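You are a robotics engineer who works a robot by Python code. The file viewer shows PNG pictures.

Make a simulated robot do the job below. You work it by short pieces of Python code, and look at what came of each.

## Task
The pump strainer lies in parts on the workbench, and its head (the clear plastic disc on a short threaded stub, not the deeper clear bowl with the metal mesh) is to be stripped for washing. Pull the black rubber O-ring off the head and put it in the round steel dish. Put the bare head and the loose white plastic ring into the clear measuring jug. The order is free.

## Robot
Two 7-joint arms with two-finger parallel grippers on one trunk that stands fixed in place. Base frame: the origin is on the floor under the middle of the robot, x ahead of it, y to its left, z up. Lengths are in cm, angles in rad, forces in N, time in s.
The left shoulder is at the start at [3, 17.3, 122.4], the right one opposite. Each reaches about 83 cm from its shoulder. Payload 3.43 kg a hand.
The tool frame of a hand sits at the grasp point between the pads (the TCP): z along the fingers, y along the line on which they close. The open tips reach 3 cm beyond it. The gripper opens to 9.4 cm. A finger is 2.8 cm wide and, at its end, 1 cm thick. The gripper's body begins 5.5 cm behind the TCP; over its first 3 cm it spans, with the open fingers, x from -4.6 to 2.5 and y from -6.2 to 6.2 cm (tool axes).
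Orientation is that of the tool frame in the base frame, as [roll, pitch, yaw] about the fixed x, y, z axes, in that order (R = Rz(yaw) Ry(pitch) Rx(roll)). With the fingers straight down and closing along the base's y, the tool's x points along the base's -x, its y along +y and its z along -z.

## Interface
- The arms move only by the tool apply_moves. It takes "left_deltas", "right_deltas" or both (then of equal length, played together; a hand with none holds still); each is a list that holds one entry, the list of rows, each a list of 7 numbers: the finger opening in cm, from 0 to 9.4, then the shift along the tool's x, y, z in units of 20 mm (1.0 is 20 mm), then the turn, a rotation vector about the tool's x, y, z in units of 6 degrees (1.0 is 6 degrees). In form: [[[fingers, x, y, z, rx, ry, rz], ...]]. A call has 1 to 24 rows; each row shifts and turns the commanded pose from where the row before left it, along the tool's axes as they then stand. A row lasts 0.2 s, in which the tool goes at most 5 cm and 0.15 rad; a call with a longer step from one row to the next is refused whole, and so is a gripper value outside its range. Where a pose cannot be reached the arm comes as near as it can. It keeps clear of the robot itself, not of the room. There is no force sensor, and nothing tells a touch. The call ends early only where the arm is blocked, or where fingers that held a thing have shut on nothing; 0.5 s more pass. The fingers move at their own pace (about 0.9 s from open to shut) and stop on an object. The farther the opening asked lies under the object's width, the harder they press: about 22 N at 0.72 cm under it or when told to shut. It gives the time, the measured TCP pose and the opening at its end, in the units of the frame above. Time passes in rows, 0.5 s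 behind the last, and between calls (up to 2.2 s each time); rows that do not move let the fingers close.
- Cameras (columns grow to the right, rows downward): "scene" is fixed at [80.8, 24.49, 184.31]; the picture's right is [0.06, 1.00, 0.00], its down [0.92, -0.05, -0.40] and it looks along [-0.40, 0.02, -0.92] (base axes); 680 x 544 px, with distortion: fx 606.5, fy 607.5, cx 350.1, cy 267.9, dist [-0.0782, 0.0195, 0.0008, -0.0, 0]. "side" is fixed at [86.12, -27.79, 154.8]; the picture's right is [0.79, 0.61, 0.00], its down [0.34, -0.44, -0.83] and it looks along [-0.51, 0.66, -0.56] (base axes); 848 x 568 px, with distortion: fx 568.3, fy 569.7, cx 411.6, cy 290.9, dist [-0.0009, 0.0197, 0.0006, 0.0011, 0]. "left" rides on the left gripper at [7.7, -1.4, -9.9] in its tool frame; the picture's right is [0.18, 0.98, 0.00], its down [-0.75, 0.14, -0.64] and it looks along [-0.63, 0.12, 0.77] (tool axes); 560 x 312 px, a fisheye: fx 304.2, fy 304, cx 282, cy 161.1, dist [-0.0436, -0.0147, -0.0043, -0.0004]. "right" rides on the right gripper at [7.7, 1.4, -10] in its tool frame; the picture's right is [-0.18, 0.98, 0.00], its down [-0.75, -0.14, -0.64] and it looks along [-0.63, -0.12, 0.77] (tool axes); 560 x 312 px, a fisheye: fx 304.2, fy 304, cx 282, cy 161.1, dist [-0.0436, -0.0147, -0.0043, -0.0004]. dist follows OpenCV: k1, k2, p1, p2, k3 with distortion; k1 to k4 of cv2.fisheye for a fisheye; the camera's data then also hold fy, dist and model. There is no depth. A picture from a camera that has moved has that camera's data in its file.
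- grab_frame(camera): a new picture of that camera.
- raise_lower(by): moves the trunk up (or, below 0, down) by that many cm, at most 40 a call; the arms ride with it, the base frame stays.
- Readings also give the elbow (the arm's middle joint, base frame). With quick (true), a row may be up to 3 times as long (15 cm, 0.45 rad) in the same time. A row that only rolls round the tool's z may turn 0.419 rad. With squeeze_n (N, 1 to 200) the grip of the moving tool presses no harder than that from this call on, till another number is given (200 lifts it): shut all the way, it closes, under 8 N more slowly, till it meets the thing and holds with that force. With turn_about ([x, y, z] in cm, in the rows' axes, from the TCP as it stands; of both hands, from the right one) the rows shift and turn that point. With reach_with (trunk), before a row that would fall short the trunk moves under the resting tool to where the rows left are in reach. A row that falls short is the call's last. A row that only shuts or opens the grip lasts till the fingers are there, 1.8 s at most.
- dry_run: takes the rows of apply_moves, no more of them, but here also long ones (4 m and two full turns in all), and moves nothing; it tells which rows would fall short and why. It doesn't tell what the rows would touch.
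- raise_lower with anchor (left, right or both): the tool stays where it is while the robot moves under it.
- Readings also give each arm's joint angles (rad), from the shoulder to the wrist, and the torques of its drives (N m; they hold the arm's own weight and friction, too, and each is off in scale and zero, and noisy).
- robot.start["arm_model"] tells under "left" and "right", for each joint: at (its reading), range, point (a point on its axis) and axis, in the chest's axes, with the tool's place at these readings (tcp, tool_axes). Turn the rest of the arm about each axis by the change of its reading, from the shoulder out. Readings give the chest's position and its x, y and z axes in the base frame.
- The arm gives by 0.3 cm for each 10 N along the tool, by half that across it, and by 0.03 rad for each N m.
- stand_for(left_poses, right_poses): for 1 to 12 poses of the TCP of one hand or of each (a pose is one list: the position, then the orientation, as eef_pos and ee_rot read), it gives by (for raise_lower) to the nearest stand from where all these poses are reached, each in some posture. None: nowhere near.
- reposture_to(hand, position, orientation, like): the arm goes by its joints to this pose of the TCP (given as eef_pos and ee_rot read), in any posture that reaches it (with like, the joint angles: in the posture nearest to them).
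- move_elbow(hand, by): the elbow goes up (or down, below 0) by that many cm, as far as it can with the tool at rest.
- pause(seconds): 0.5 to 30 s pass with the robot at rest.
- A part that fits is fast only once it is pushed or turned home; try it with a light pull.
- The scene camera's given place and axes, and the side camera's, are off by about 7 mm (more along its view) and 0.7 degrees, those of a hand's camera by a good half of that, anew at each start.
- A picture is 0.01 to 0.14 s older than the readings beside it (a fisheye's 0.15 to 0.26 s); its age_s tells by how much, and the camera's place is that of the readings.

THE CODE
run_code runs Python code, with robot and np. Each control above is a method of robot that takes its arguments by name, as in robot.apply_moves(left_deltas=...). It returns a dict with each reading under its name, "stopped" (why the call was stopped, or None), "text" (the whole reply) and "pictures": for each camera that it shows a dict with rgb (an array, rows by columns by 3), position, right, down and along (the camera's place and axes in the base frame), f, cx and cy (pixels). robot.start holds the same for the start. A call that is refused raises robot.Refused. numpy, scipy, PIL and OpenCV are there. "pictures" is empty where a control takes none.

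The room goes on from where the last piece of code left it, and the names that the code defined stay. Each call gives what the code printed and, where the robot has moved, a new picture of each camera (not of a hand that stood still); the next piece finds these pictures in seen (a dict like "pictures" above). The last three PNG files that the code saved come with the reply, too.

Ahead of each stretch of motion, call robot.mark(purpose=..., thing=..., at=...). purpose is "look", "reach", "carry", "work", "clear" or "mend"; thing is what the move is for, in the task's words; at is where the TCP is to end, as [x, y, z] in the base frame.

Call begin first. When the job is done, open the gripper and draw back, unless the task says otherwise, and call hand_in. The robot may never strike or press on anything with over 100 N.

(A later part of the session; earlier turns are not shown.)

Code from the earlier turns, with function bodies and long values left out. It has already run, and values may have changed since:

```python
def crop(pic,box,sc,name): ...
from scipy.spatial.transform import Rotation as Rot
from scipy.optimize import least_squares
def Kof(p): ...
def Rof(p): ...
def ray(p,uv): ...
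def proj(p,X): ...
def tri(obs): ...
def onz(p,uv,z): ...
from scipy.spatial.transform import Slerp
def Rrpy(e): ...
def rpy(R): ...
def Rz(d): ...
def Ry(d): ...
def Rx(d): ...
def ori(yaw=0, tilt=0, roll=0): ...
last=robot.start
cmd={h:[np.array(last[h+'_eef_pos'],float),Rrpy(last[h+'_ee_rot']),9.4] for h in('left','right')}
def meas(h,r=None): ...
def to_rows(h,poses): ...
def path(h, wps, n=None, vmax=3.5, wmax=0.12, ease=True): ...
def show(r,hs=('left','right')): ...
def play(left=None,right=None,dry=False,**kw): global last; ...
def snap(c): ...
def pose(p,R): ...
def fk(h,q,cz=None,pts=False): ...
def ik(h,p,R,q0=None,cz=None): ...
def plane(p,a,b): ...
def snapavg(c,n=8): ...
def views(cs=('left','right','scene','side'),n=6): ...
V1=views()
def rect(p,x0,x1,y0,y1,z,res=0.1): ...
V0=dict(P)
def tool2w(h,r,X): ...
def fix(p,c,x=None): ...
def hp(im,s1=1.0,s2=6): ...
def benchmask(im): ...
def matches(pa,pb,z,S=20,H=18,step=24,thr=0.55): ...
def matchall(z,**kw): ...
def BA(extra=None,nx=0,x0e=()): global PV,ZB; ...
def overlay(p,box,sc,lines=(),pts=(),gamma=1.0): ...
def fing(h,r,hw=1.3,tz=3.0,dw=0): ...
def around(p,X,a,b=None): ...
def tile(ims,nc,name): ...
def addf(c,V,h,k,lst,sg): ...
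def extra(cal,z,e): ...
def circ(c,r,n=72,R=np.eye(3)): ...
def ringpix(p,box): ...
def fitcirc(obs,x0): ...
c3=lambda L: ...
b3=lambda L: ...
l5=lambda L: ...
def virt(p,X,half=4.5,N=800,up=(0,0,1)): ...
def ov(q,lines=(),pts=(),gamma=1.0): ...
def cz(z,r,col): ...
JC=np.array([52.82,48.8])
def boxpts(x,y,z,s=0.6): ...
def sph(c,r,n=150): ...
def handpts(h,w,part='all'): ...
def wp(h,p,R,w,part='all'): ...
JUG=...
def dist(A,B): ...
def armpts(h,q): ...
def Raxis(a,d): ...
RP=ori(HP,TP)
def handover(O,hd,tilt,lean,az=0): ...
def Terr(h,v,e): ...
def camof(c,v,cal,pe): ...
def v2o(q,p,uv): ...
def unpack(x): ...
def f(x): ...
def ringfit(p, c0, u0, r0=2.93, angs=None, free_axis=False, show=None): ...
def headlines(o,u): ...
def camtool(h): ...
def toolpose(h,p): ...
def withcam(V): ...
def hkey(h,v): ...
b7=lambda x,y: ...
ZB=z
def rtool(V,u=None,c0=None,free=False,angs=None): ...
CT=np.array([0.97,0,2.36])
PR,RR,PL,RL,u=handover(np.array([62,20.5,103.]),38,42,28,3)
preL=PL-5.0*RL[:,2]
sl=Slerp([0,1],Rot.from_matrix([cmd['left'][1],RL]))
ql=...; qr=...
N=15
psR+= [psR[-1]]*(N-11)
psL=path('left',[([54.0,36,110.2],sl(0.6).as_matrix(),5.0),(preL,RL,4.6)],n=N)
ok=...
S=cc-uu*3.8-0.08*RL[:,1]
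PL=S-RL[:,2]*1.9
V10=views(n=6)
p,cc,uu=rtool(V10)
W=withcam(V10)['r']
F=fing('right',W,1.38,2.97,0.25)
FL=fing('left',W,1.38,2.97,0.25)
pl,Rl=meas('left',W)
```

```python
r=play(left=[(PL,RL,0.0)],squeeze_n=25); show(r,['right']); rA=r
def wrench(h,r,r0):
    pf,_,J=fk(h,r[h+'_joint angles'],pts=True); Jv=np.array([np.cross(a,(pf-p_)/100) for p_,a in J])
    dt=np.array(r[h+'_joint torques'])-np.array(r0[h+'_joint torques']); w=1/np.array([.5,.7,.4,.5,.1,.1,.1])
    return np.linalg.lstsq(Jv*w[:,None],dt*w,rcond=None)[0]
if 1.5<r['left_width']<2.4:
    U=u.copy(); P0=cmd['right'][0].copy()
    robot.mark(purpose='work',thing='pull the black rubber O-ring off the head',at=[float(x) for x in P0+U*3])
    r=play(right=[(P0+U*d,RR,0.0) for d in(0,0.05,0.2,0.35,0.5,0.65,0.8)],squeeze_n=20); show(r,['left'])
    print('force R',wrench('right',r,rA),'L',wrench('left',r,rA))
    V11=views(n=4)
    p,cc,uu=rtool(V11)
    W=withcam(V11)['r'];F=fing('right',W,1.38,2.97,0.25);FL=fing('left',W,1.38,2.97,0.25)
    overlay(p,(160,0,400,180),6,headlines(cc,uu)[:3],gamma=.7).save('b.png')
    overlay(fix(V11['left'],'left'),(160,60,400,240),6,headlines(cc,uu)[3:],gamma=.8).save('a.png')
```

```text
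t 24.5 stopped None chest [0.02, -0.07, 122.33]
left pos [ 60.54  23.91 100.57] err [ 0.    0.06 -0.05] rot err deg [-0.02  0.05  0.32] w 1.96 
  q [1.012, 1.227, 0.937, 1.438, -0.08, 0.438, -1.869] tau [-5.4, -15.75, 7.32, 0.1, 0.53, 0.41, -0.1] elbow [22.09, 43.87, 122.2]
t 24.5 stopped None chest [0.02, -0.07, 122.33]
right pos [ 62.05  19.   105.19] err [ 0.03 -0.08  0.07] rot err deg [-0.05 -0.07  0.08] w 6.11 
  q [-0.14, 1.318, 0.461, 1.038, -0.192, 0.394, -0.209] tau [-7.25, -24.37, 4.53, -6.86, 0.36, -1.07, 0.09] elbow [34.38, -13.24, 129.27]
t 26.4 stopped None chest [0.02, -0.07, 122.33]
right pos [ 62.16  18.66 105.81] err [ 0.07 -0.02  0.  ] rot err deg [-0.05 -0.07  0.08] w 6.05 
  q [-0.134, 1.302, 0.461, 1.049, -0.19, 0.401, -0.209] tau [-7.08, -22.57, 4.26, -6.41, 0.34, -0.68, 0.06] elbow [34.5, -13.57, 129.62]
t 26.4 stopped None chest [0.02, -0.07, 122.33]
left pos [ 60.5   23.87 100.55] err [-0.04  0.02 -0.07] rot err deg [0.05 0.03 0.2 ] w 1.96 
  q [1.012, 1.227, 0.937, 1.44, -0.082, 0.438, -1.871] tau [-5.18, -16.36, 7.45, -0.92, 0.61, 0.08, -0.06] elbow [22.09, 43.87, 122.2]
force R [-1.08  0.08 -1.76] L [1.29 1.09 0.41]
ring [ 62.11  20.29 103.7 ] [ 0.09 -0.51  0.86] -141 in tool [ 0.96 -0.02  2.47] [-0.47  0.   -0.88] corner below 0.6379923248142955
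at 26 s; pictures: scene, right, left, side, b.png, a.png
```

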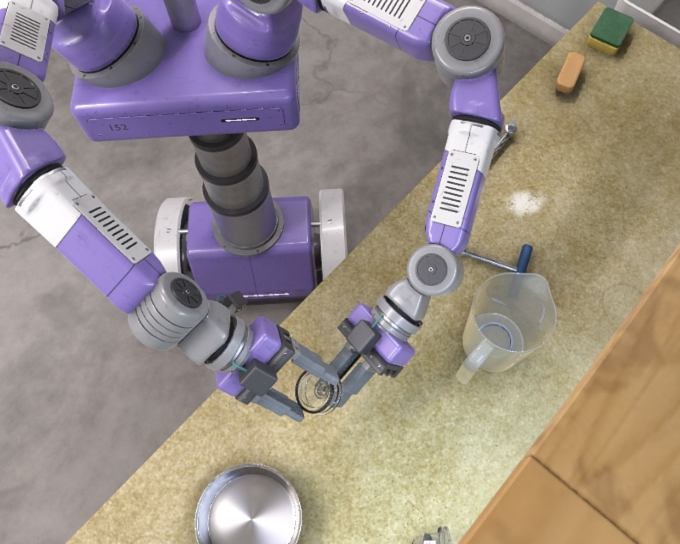

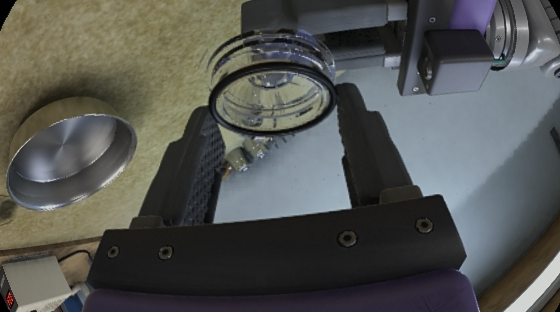

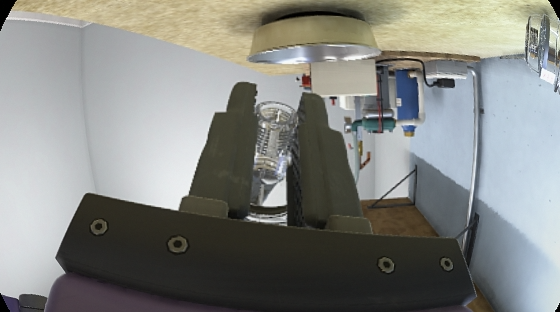

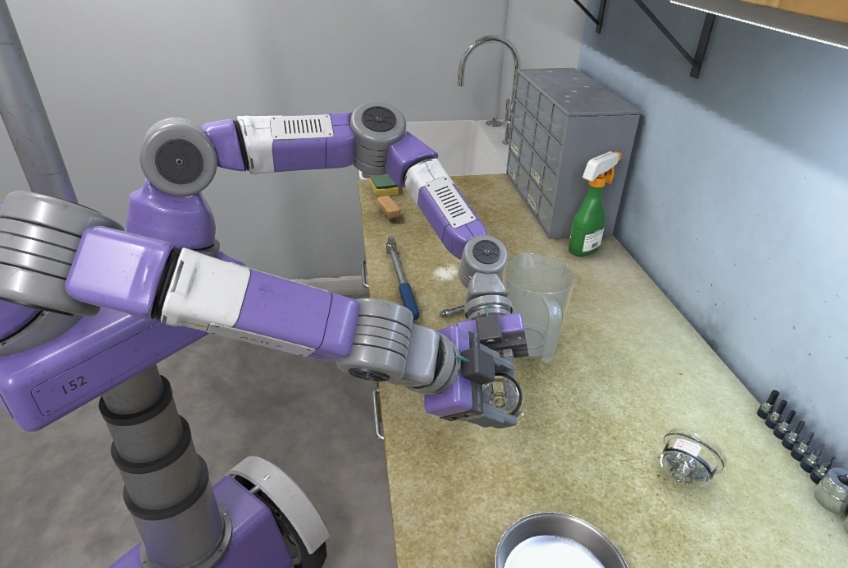

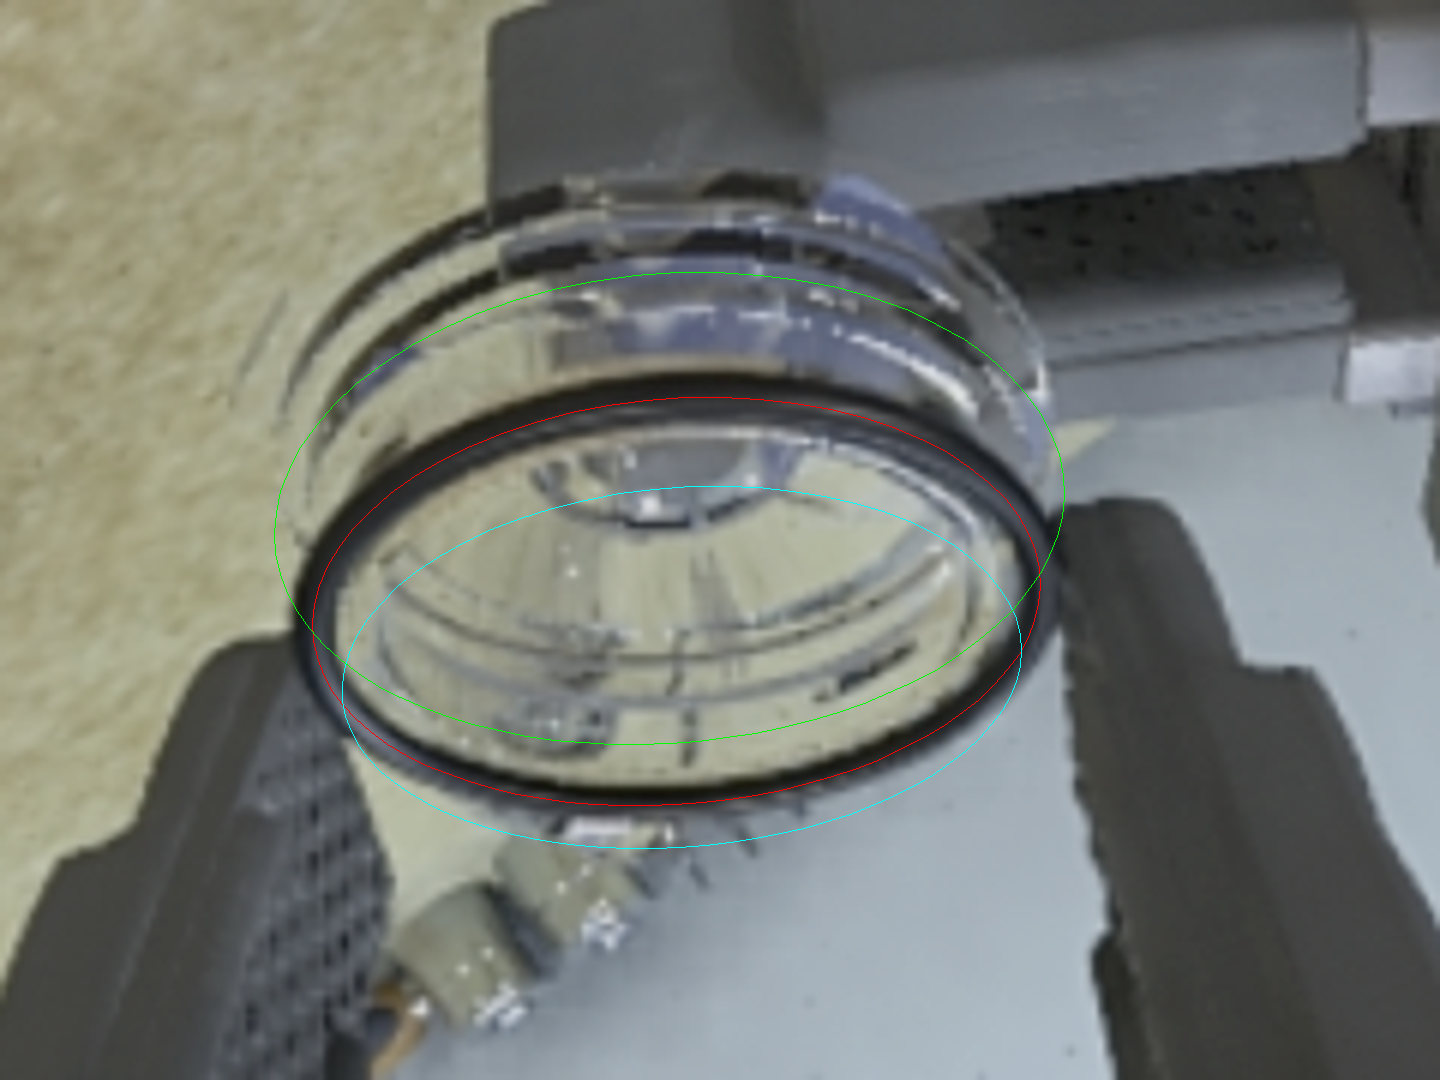

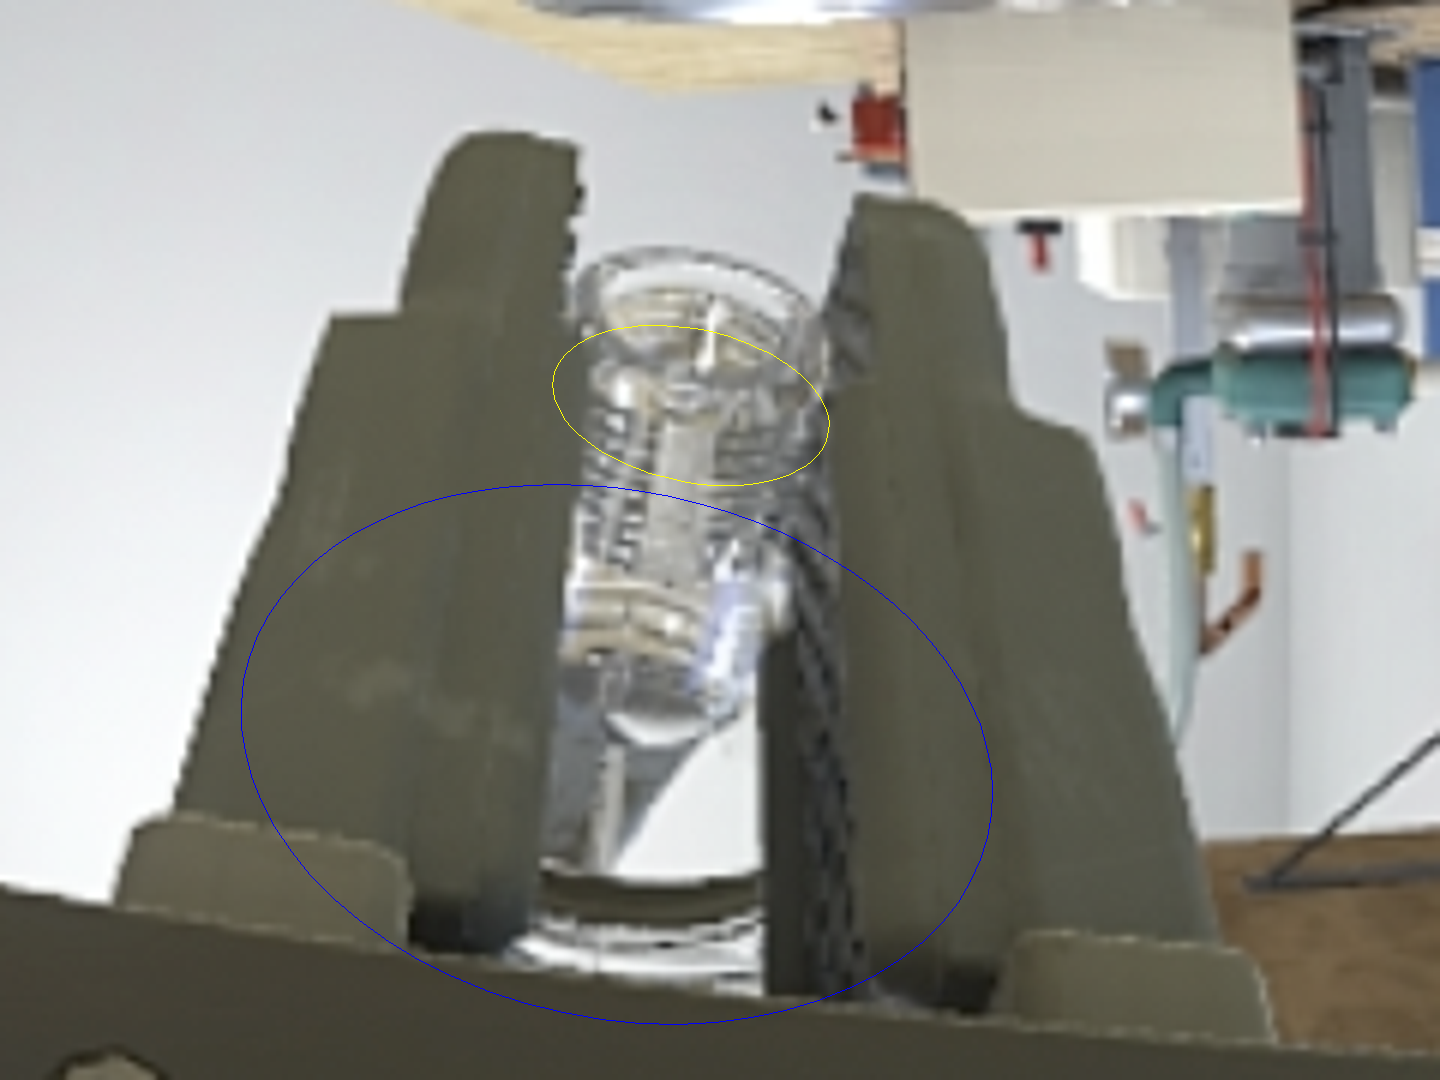

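```python
sc_=fix(V1['scene'],'scene');sd_=fix(V0['side'],'side')
DR,e=fitcirc([(sc_,c3([(47,850),(75,760),(135,693),(215,672),(300,703),(355,775),(366,840)])),(sd_,b3([(285,980),(320,905),(380,858),(450,847),(560,872),(640,935),(685,1010)]))],[79,10,94,7.5]);print(DR)
DISH=np.vstack([circ([DR[0],DR[1],z_],6.1+(z_-90.1)/4.3*1.15,160) for z_ in np.linspace(90.1,DR[2],12)]+[circ(DR[:3],7.55,160)])
best=[]
for t in(54,57,60,63):
  for back in(0,1,1.5,2,2.5):
    for zr in np.arange(92,95,0.25):
        R=ori(20,t);O=np.r_[DR[:2],zr]-back*(Rz(20)@[1,0,0]);Pp=O-R@CT
        A=wp('right',Pp,R,7.0)
        if A[:,2].min()<90.8 or dist(A,DISH)<0.6: continue
        q,e=ik('right',Pp,R); print(t,back,zr,'elbow %.2f err %.2f zmin %.1f'%(q[3],e,A[:,2].min())); break
overlay(fix(V11['right'],'right'),(0,80,180,240),6,[circ(DR[:3],DR[3]),circ([DR[0],DR[1],ZB],6.3)]).save('a.png')
```

```text
[77.67  9.96 94.3   7.43]
54 0 92.25 elbow 0.23 err 1.11 zmin 91.5
54 1 93.0 elbow 0.23 err 0.02 zmin 92.2
54 1.5 93.5 elbow 0.50 err 0.00 zmin 92.7
54 2 93.75 elbow 0.61 err 0.00 zmin 93.0
54 2.5 94.0 elbow 0.69 err 0.00 zmin 93.2
57 0 92.75 elbow 0.23 err 0.57 zmin 91.2
57 1 93.25 elbow 0.48 err 0.00 zmin 91.7
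57 1.5 93.5 elbow 0.60 err 0.00 zmin 91.9
57 2 94.0 elbow 0.69 err 0.00 zmin 92.4
57 2.5 94.25 elbow 0.76 err 0.00 zmin 92.7
60 0 93.25 elbow 0.23 err 0.08 zmin 90.8
60 1 93.5 elbow 0.58 err 0.00 zmin 91.1
60 1.5 93.75 elbow 0.67 err 0.00 zmin 91.3
60 2 94.0 elbow 0.74 err 0.00 zmin 91.6
60 2.5 94.25 elbow 0.81 err 0.00 zmin 91.8
63 0 94.25 elbow 0.48 err 0.00 zmin 91.0
63 1 94.25 elbow 0.66 err 0.00 zmin 91.0
63 1.5 94.25 elbow 0.73 err 0.00 zmin 91.0
63 2 94.25 elbow 0.79 err 0.00 zmin 91.0
63 2.5 94.5 elbow 0.85 err 0.00 zmin 91.2
at 26 s; pictures: a.png
```

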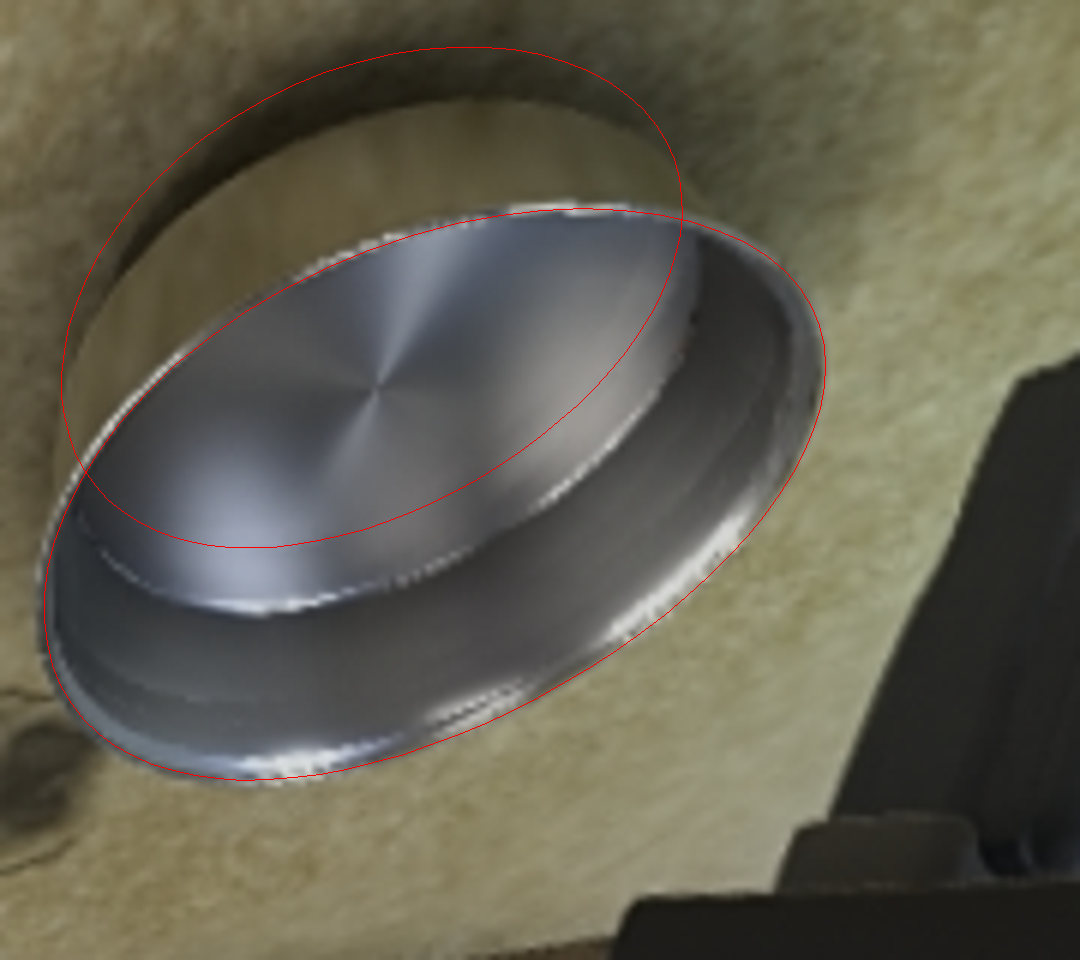

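```python
RD=ori(20,57);OD=np.r_[DR[:2],93.7]-1.5*(Rz(20)@[1,0,0]);PD=OD-RD@CT
ps=path('right',[(P0+U*3.2,RR,0),(PD+[-1,0.6,5],RD,0),(PD,RD,0)],vmax=2.3,wmax=0.09)
B=wp('left',PL,RL,2)
HEADT=np.vstack([circ([0,0,h_],r_,40) for h_,r_ in((.6,2.7),(0,2.9),(-.9,3.7),(-1.3,3.7),(-3,1.05),(-4.5,1.05))])@Ry(-90).T+[-3.73,0,1.75]
for a in ps:
    A=wp('right',a[0],a[1],6.2); print(a[0],'%.1f %.1f %.1f'%(dist(A,B),dist(A,HEADT@RL.T+PL),dist(A,DISH)))
d=play(right=ps,dry=True)
if 'every row' in d['text']:
    robot.mark(purpose='carry',thing='black rubber O-ring into the round steel dish',at=[float(x) for x in PD])
    r=play(right=ps)
    V12=views(('right','side','scene'),2)
    tile([ov(virt(fix(V12[k],k),OD,12),gamma=.9) for k in('side','scene')],2,'a.png')
```

```text
[ 62.15  18.1  107.05] 3.2 1.0 11.0
[ 62.51  16.98 107.83] 4.3 2.1 11.0
[ 63.51  15.78 107.52] 5.0 2.5 10.0
[ 65.09  14.53 106.91] 5.2 2.5 8.8
[ 67.01  13.28 106.05] 5.5 2.4 7.8
[ 69.05  12.11 104.99] 7.0 4.2 7.1
[ 71.01  11.07 103.78] 8.5 5.8 6.8
[ 72.65  10.22 102.46] 9.9 6.8 5.6
[ 73.76   9.63 101.08] 10.0 7.1 4.3
[74.35  9.27 99.37] 10.0 7.4 3.2
[74.77  9.01 97.04] 10.2 7.8 1.7
[74.89  8.95 95.8 ] 10.3 7.9 1.0
every row is in reach
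t 27.4 stopped stopped in row 4 (right hand): the held thing left the tool; the commanded pose is now the measured one chest [0.04, -0.07, 122.33]
right pos [ 63.63  15.7  107.44] err [-11.26   6.75  11.64] rot err deg [13.98 21.54 17.13] w 2.99 
  q [-0.161, 1.197, 0.354, 1.152, -0.211, 0.293, -0.14] tau [-7.04, -23.25, 3.68, -6.34, 0.24, -0.97, 0.08] elbow [33.52, -14.57, 132.64]
time: 27.4
left_eef_pos: [60.53, 23.86, 100.54]
left_ee_rot: [2.663, 1.028, 1.75]
left_width: 1.96
left_joint angles: [1.012, 1.227, 0.937, 1.44, -0.08, 0.438, -1.869]
left_joint torques: [-5.16, -16.58, 7.7, -1.03, 0.63, 0.09, -0.07]
left_elbow: [22.09, 43.87, 122.2]
right_eef_pos: [63.63, 15.7, 107.44]
right_ee_rot: [2.621, 0.701, -2.887]
right_width: 2.99
right_joint angles: [-0.161, 1.197, 0.354, 1.152, -0.211, 0.293, -0.14]
right_joint torques: [-7.04, -23.25, 3.68, -6.34, 0.24, -0.97, 0.08]
right_elbow: [33.52, -14.57, 132.64]
right joints allow a turn about the tool's z of: [4.014, -3.491]
trunk travel left (down, up): [-34.1, 6.9]
chest position: [0.04, -0.07, 122.33]
chest axes: [[1.0, 0.0, -0.0002], [0.0, 1.0, 0.0], [0.0002, 0.0, 1.0]]
stopped in row 4 (right hand): the held thing left the tool; the commanded pose is now the measured one
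at 28 s; pictures: scene, right, side, a.png
```

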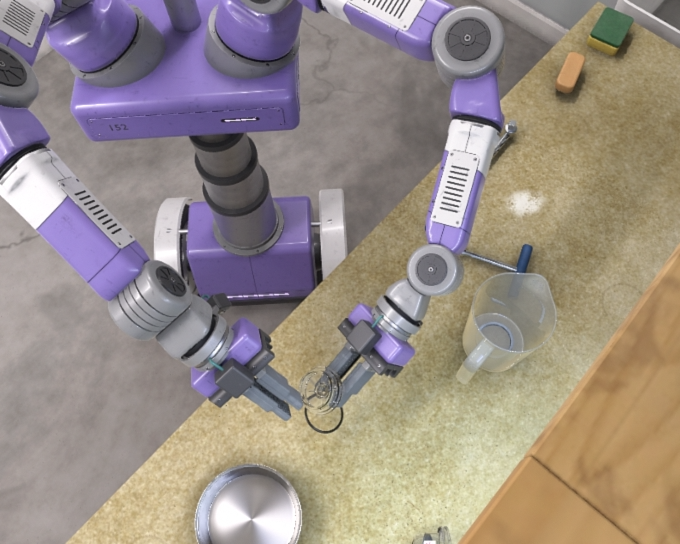

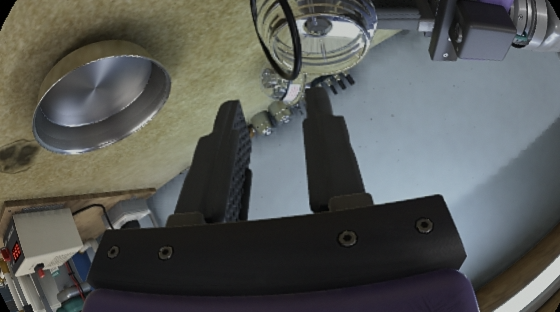

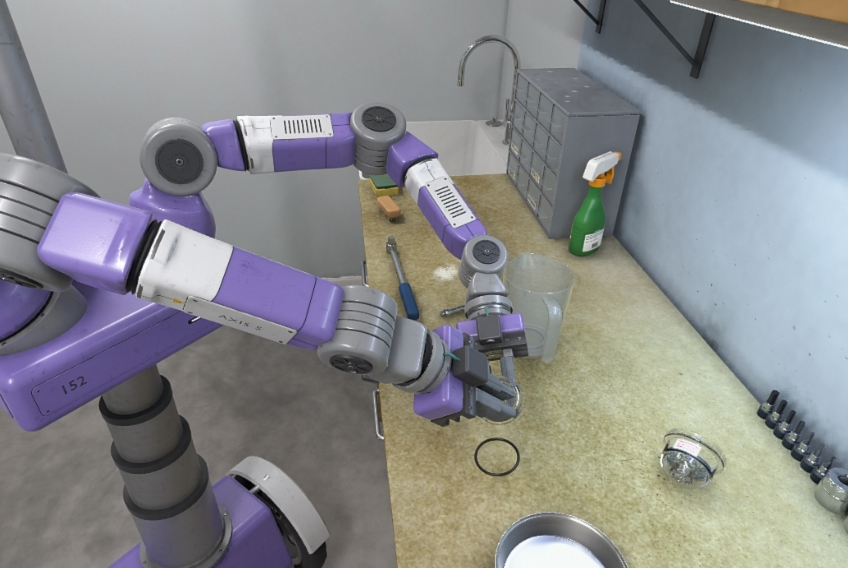

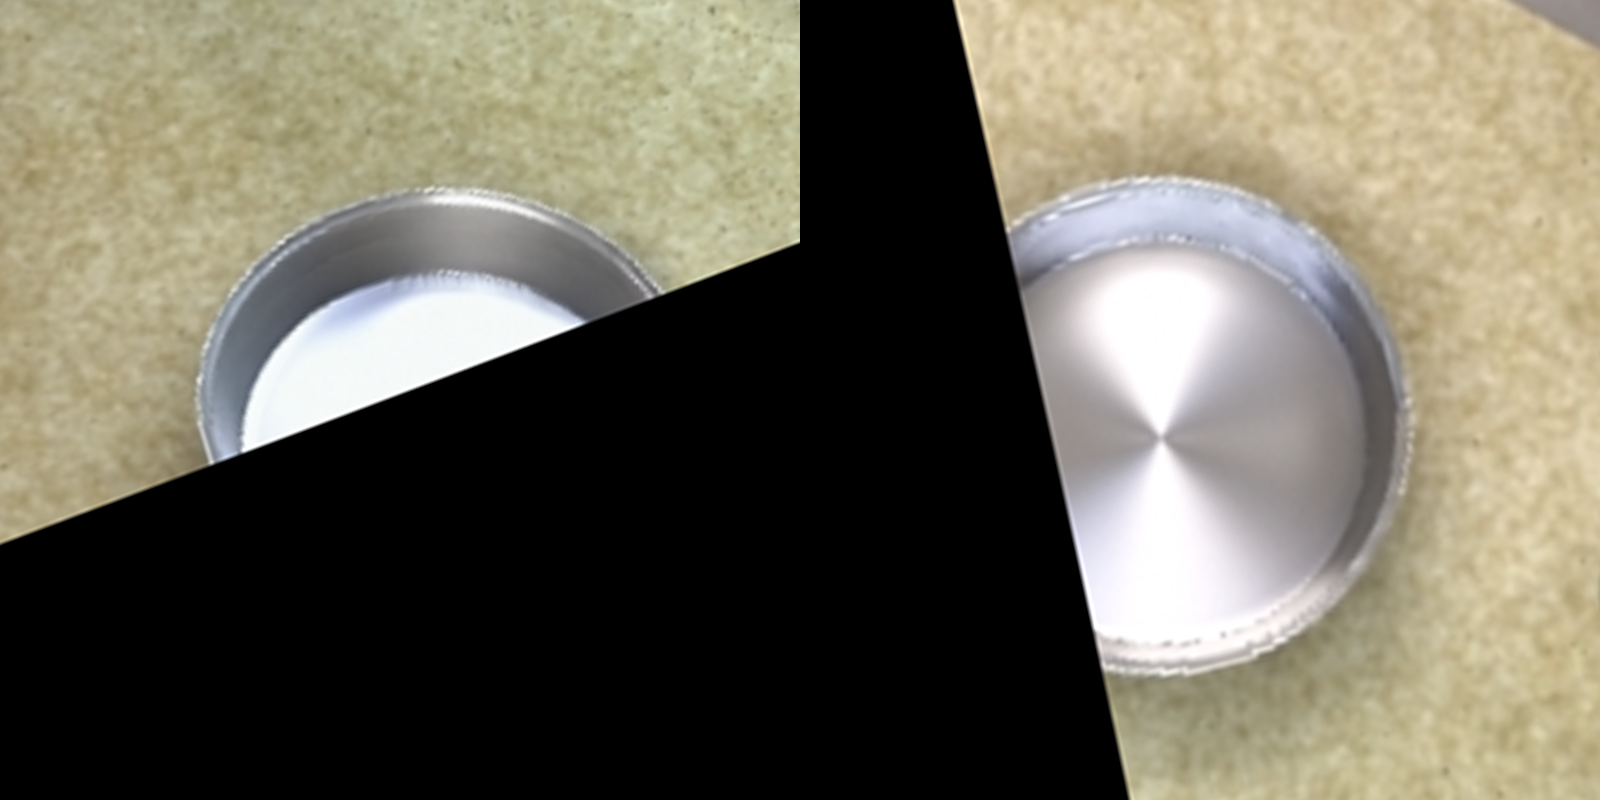

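```python
pm,Rm=meas('right');cmd['right']=[pm,Rm,0.0]
crop(V12['right'],(220,0,400,130),7,'a.png')
V13=views(n=4)
crop(V13['right'],(0,0,560,312),2,'c.png')
X,e=tri([(fix(V13['scene'],'scene'),(324,413.5)),(fix(V13['side'],'side'),(497,456.5))]);print(X,e)
tile([ov(virt(fix(V13[k],k),X,5),[circ(X,2.93)]) for k in('side','scene')],2,'b.png')
print(V12['right']['age_s'],V13['right']['age_s'],V13['side']['age_s'])
```

```text
[63.  21.  91.8] [array([-0.3, -1. ]), array([1. , 0.5])]
0.237 0.227 0.074
at 28 s; pictures: a.png, c.png, b.png
```

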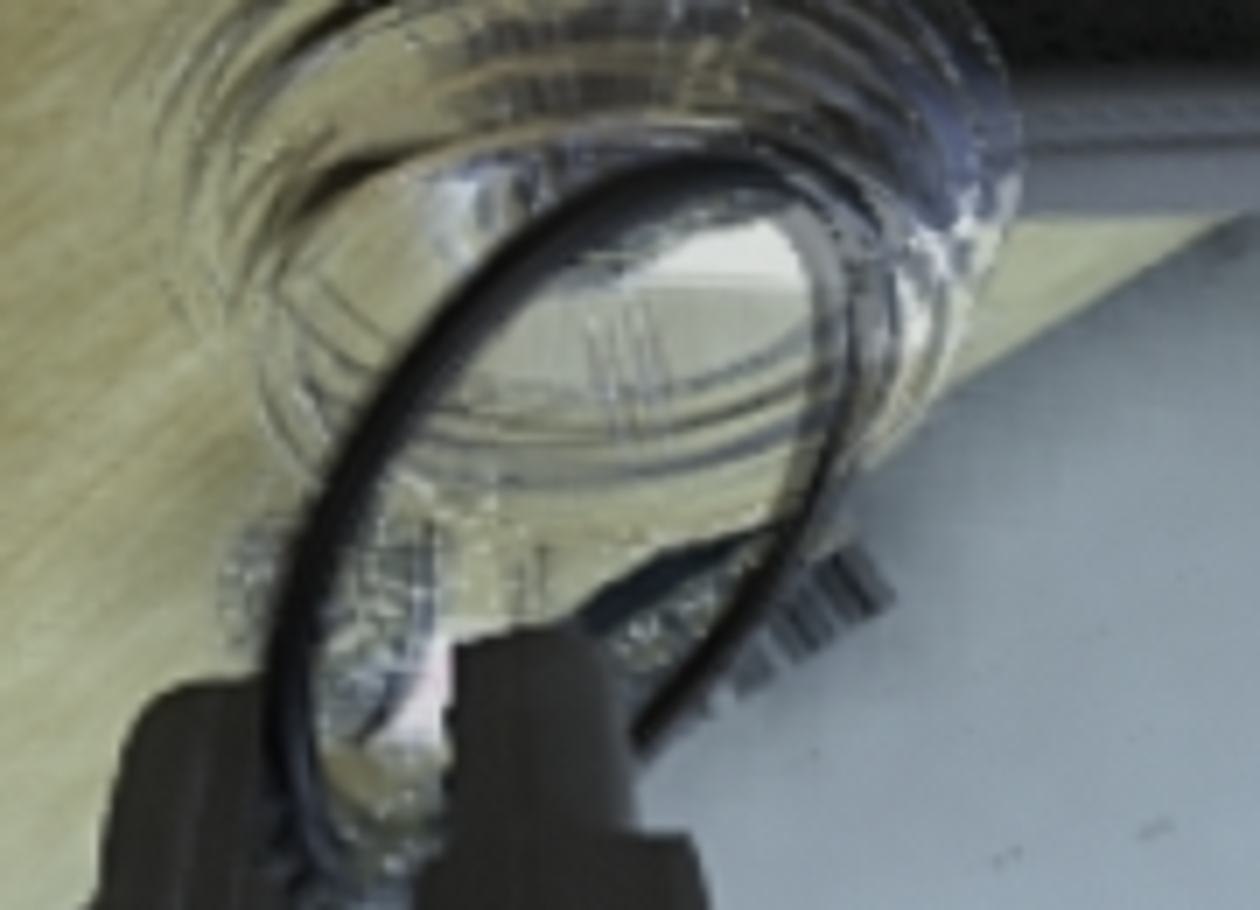

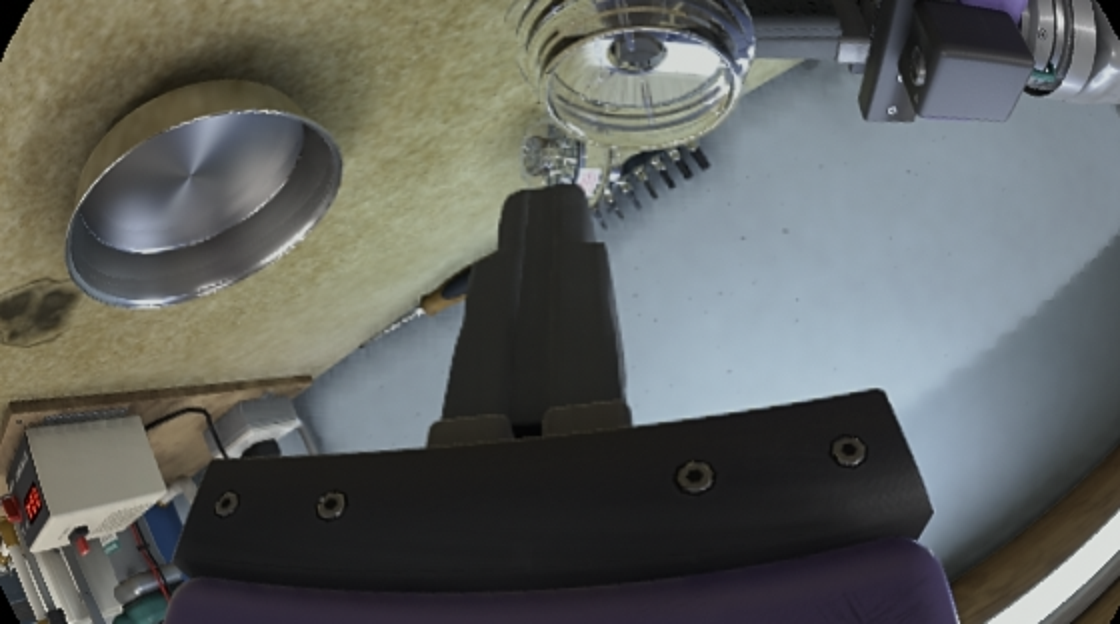

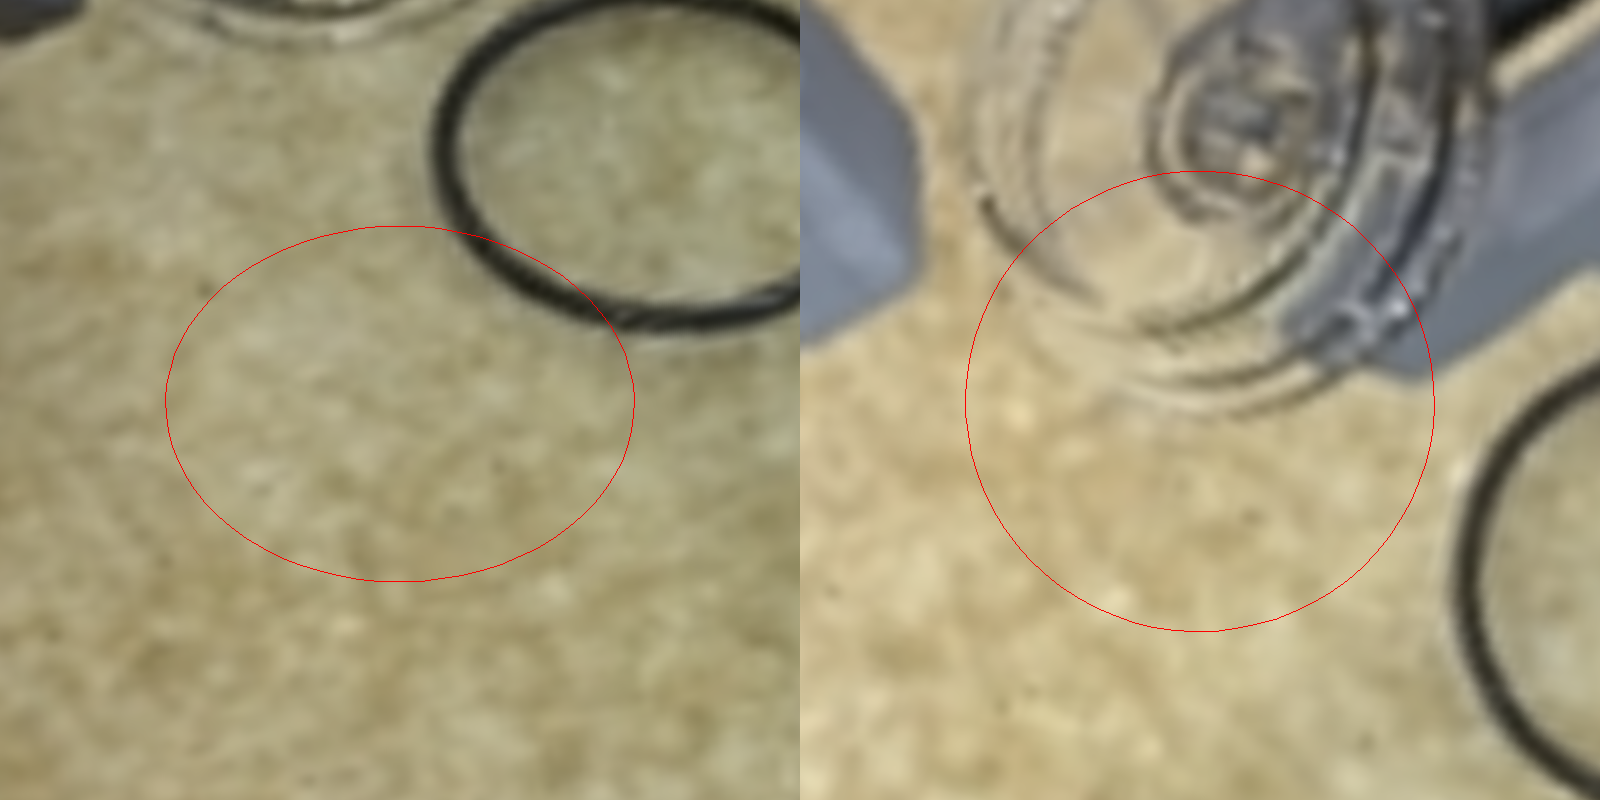

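```python
V14=views(n=4)
g=robot.grab_frame(camera='scene');print({k:v for k,v in g.items() if k!='pictures'})
def darkring(p,X0,z,R=4.2):
    a=p['rgb'].astype(float); v,u=np.nonzero(a.max(2)<75); uv=np.c_[u,v].astype(float); c0=proj(p,X0); uv=uv[np.linalg.norm(uv-c0,axis=1)<150]
    W=onz(p,uv,z)[:,:2]; W=W[np.linalg.norm(W-X0[:2],axis=1)<R]
    f_=least_squares(lambda x:np.linalg.norm(W-x[:2],axis=1)-x[2],[X0[0],X0[1],2.9],loss='soft_l1',f_scale=.15); return f_.x,len(W),np.std(f_.fun)
for V in(V13,V14):
    for k in('scene','side'): print(k,darkring(fix(V[k],k),np.array([64,27.5,90.2]),ZB+.18))
tile([ov(virt(fix(V14[k],k),[64,27,90.2],10)) for k in('side','scene')],2,'b.png')
p=fix(V12['right'],'right'); uv=np.array([(220+x/7-.5,y/7-.5) for x,y in[(320,860),(290,760),(295,620),(340,490),(440,340),(560,230),(690,170),(780,175),(835,260),(830,420),(790,540),(720,655),(650,730)]])
D_=ray(p,uv); pm_,Rm_=toolpose('right',V12['right'])
def fc(x):
    n=x[3:]/np.linalg.norm(x[3:]); t=((x[:3]-p['position'])@n)/(D_@n); return np.r_[np.linalg.norm(p['position']+D_*t[:,None]-x[:3],axis=1)-2.93,np.linalg.norm(x[3:])-1]
for n0 in([0,-.7,.7],[.5,.5,.7],[-.7,0,.7],[0,.7,.7],[-.9,-.4,0]):
    s_=least_squares(fc,np.r_[pm_+Rm_@[1.5,1,4],n0]); print(s_.x,np.abs(s_.fun).max(),Rm_.T@(s_.x[:3]-pm_))
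```

```text
{'stopped': None, 'text': 'taken', 'taken': ''}
scene (array([63.78, 27.56,  2.91]), 151, np.float64(0.05999614105196512))
side (array([63.79, 27.6 ,  2.93]), 223, np.float64(0.11036224918765089))
scene (array([63.77, 27.56,  2.91]), 150, np.float64(0.0597308242849971))
side (array([63.79, 27.6 ,  2.93]), 225, np.float64(0.11011015931391044))
[ 62.97  19.03 104.62  -0.38   0.14   0.92] 0.07964526346618639 [1.75 1.68 3.53]
[ 63.    18.78 104.2    0.3    0.77   0.56] 0.0800196632931569 [2.05 1.32 3.67]
[ 62.97  19.03 104.62  -0.38   0.14   0.92] 0.07964526424118512 [1.75 1.68 3.53]
[ 63.    18.78 104.2    0.3    0.77   0.56] 0.08001965482277251 [2.05 1.32 3.67]
[ 63.    18.78 104.2   -0.3   -0.77  -0.56] 0.08001966370813873 [2.05 1.32 3.67]
at 28 s; pictures: b.png
```

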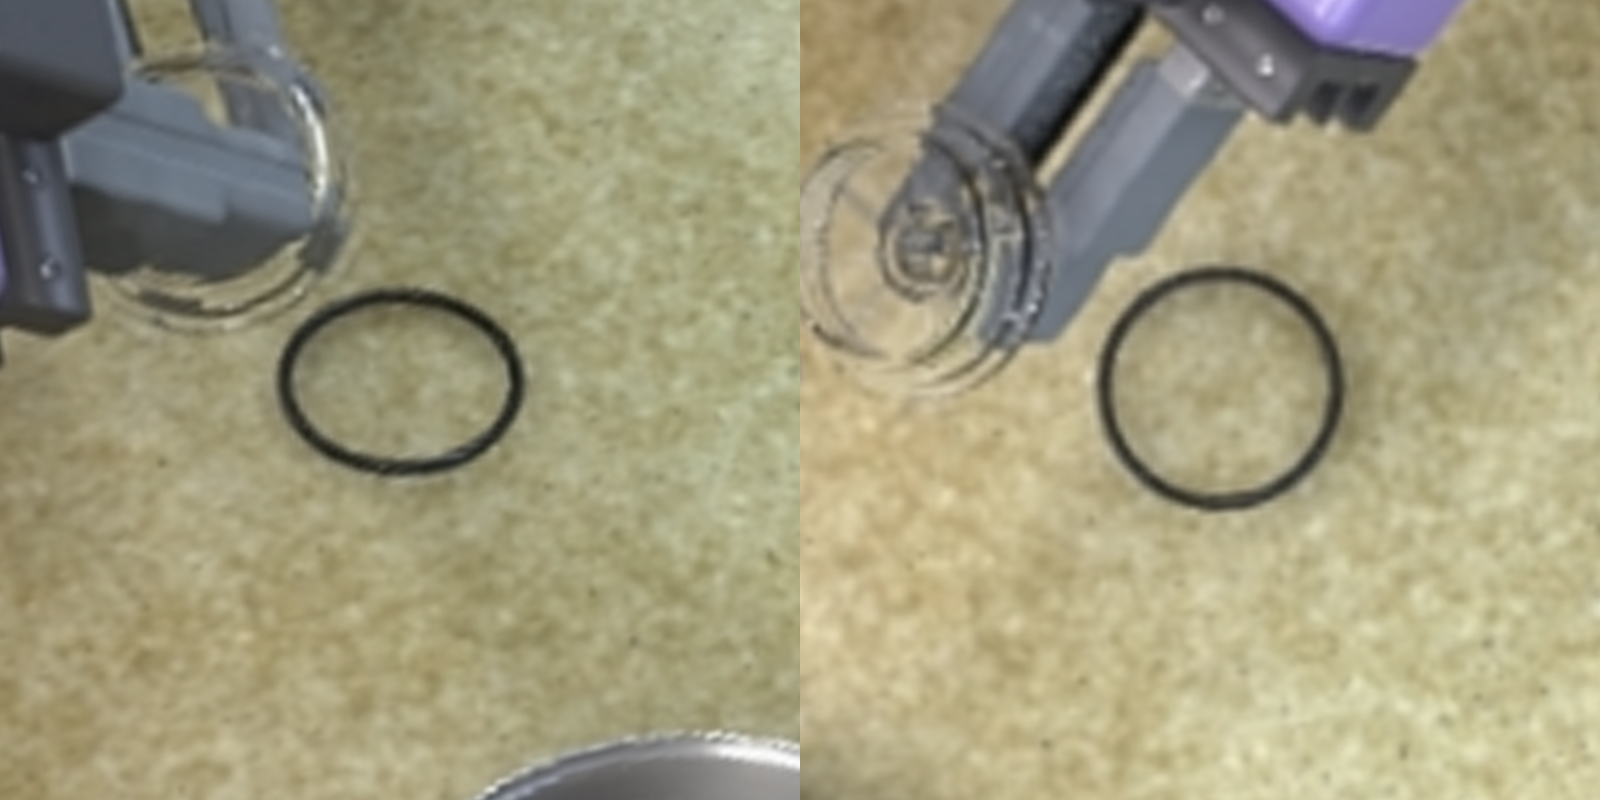

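```python
RING=np.array([63.78,27.58,ZB+0.18])
RJ=ori(-10,0); PJ=np.r_[JC,0]+RJ[:,0]*1.5
sl=Slerp([0,1],Rot.from_matrix([RL,RJ]))
psL=path('left',[([57.0,29,106],sl(0.25).as_matrix(),0),([53.5,38,112],sl(0.62).as_matrix(),0),(PJ+[0,0,111.5],RJ,0)],n=14)
psR=path('right',[([46,-3,117],ori(20,25),8.0)],n=8)
qr=last['right_joint angles'];ql=last['left_joint angles']
B=np.vstack([wp('left',PL,RL,2),HEADT@RL.T+PL])
print([round(dist(wp('right',*a),B),1) for a in psR])
for b in psL:
    ql,el=ik('left',b[0],b[1],ql); B=np.vstack([wp('left',b[0],b[1],2),HEADT@b[1].T+b[0]])
    print(b[0],round(el,3),'jug %.1f arm %.1f'%(dist(B,JUG),dist(armpts('left',ql),JUG)))
for z_ in(108,105,102,99.7):
    b=PJ+[0,0,z_];print(z_,dist(HEADT@RJ.T+b,JUG),dist(wp('left',b,RJ,3.2,'f'),JUG),dist(wp('left',b,RJ,3.2,'b'),JUG))
print(ik('left',RING+[0,0,2.8],ori(5,0),ql,113.3),ik('left',PJ+[0,0,110],RJ,ql,113.3))
d=play(right=psR,dry=True);d=play(left=psL,dry=True)
```

```text
[np.float64(3.7), np.float64(6.1), np.float64(9.3), np.float64(12.4), np.float64(15.7), np.float64(19.0), np.float64(22.4), np.float64(24.2)]
[ 59.93  24.59 101.52] 0.0 jug 4.4 arm 5.0
[ 58.77  26.13 103.26] 0.0 jug 4.8 arm 7.5
[ 57.71  27.74 104.88] 0.0 jug 4.4 arm 10.2
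[ 56.78  29.43 106.37] 0.0 jug 5.0 arm 12.7
[ 55.94  31.19 107.99] 0.0 jug 6.6 arm 15.3
[ 55.16  33.01 109.63] 0.0 jug 6.9 arm 17.7
[ 54.45  34.91 111.01] 0.0 jug 6.2 arm 19.8
[ 53.82  36.87 111.86] 0.0 jug 6.1 arm 21.3
[ 53.26  38.91 112.  ] 0.0 jug 4.7 arm 22.1
[ 52.75  41.02 111.99] 0.0 jug 4.0 arm 22.5
[ 52.28  43.22 111.94] 0.0 jug 2.8 arm 22.9
[ 51.86  45.5  111.83] 0.0 jug 2.3 arm 23.2
[ 51.5   47.86 111.64] 0.0 jug 3.1 arm 23.4
[ 51.34  49.06 111.5 ] 0.0 jug 3.9 arm 23.3
108 2.1565292393587043 1.9591182273160614 8.901660698537887
105 1.8238666743995615 1.4419585965722934 5.902504823538391
102 1.612883711530573 1.2163055758162675 2.9050926305186775
99.7 1.449358870384181 1.0494134368669839 0.6241499754817798
(array([ 0.15,  1.25, -0.03,  0.54, -0.33,  1.31,  0.01]), np.float64(0.0003954673403097071)) (array([ 0.47,  0.75,  0.03,  0.75, -0.34,  1.49, -0.62]), np.float64(0.00014054887392749179))
every row is in reach
every row is in reach
at 28 s; pictures: scene, side
```

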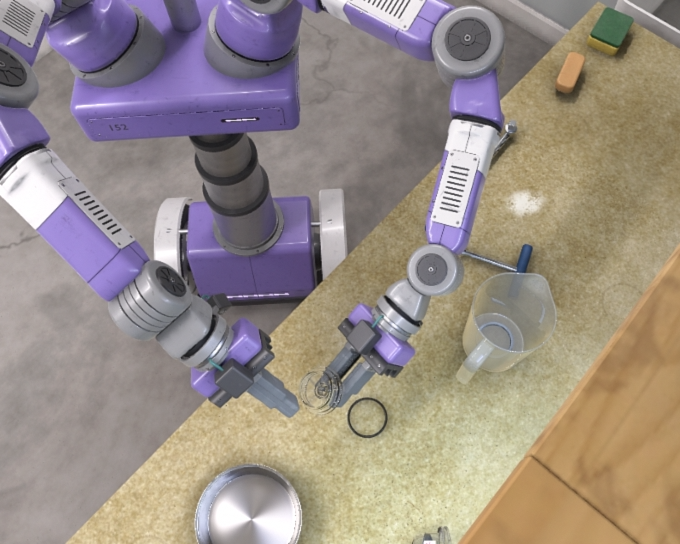

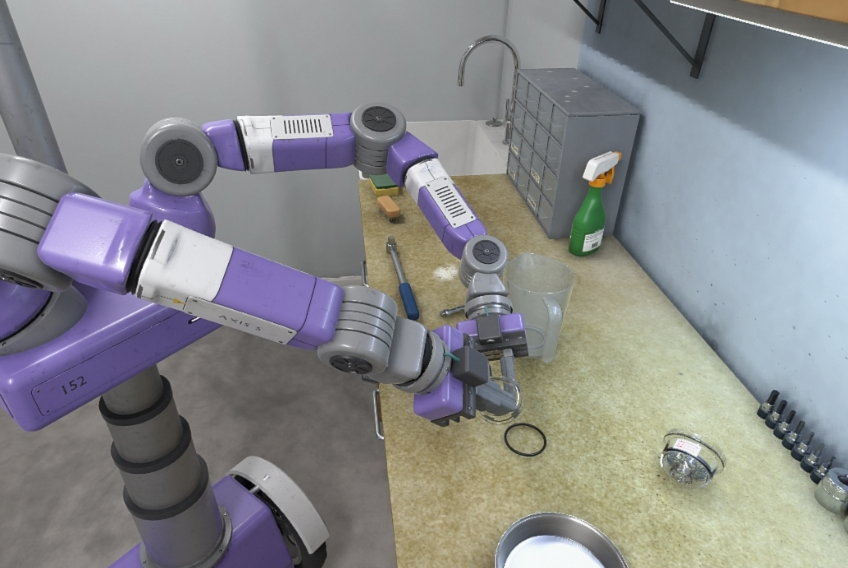

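```python
robot.mark(purpose='clear',thing='head (empty right hand draws back)',at=[46,-3,117])
r=play(right=psR)
if not r['stopped'] and r['left_width']>1.7:
    robot.mark(purpose='carry',thing='bare head into the clear measuring jug',at=[float(PJ[0]),float(PJ[1]),99.7])
    r=play(left=psL)
    V15=views(('left','side','scene'),3)
    pl,Rl=meas('left');HL=headlines(pl+Rl@[-3.73,0,1.75],-Rl[:,0])
    tile([ov(virt(fix(V15[k],k),[JC[0],JC[1],106],9),HL[1:]+[circ([JC[0],JC[1],104.5],5.75)]) for k in('side','scene')],2,'a.png')
```

```text
t 30.1 stopped None chest [0.03, -0.07, 122.33]
right pos [ 45.98  -2.89 117.07] err [-0.02  0.11  0.07] rot err deg [ 0.18 -0.1   0.15] w 8.0 
  q [-0.733, 0.417, -0.384, 2.026, -0.401, 0.442, 0.321] tau [-4.02, -11.0, 1.25, -7.94, -0.01, -0.58, 0.0] elbow [15.59, -17.69, 152.31]
t 33.4 stopped None chest [0.03, -0.08, 122.33]
left pos [ 51.27  49.   111.48] err [-0.07 -0.06 -0.02] rot err deg [-0.06  0.19  0.05] w 1.96 
  q [0.496, 0.778, -0.012, 0.932, -0.311, 1.276, -0.611] tau [-5.45, -17.87, 1.4, -6.14, 0.1, 0.15, -0.17] elbow [25.14, 35.74, 137.58]
at 33 s; pictures: scene, right, left, side, a.png
```

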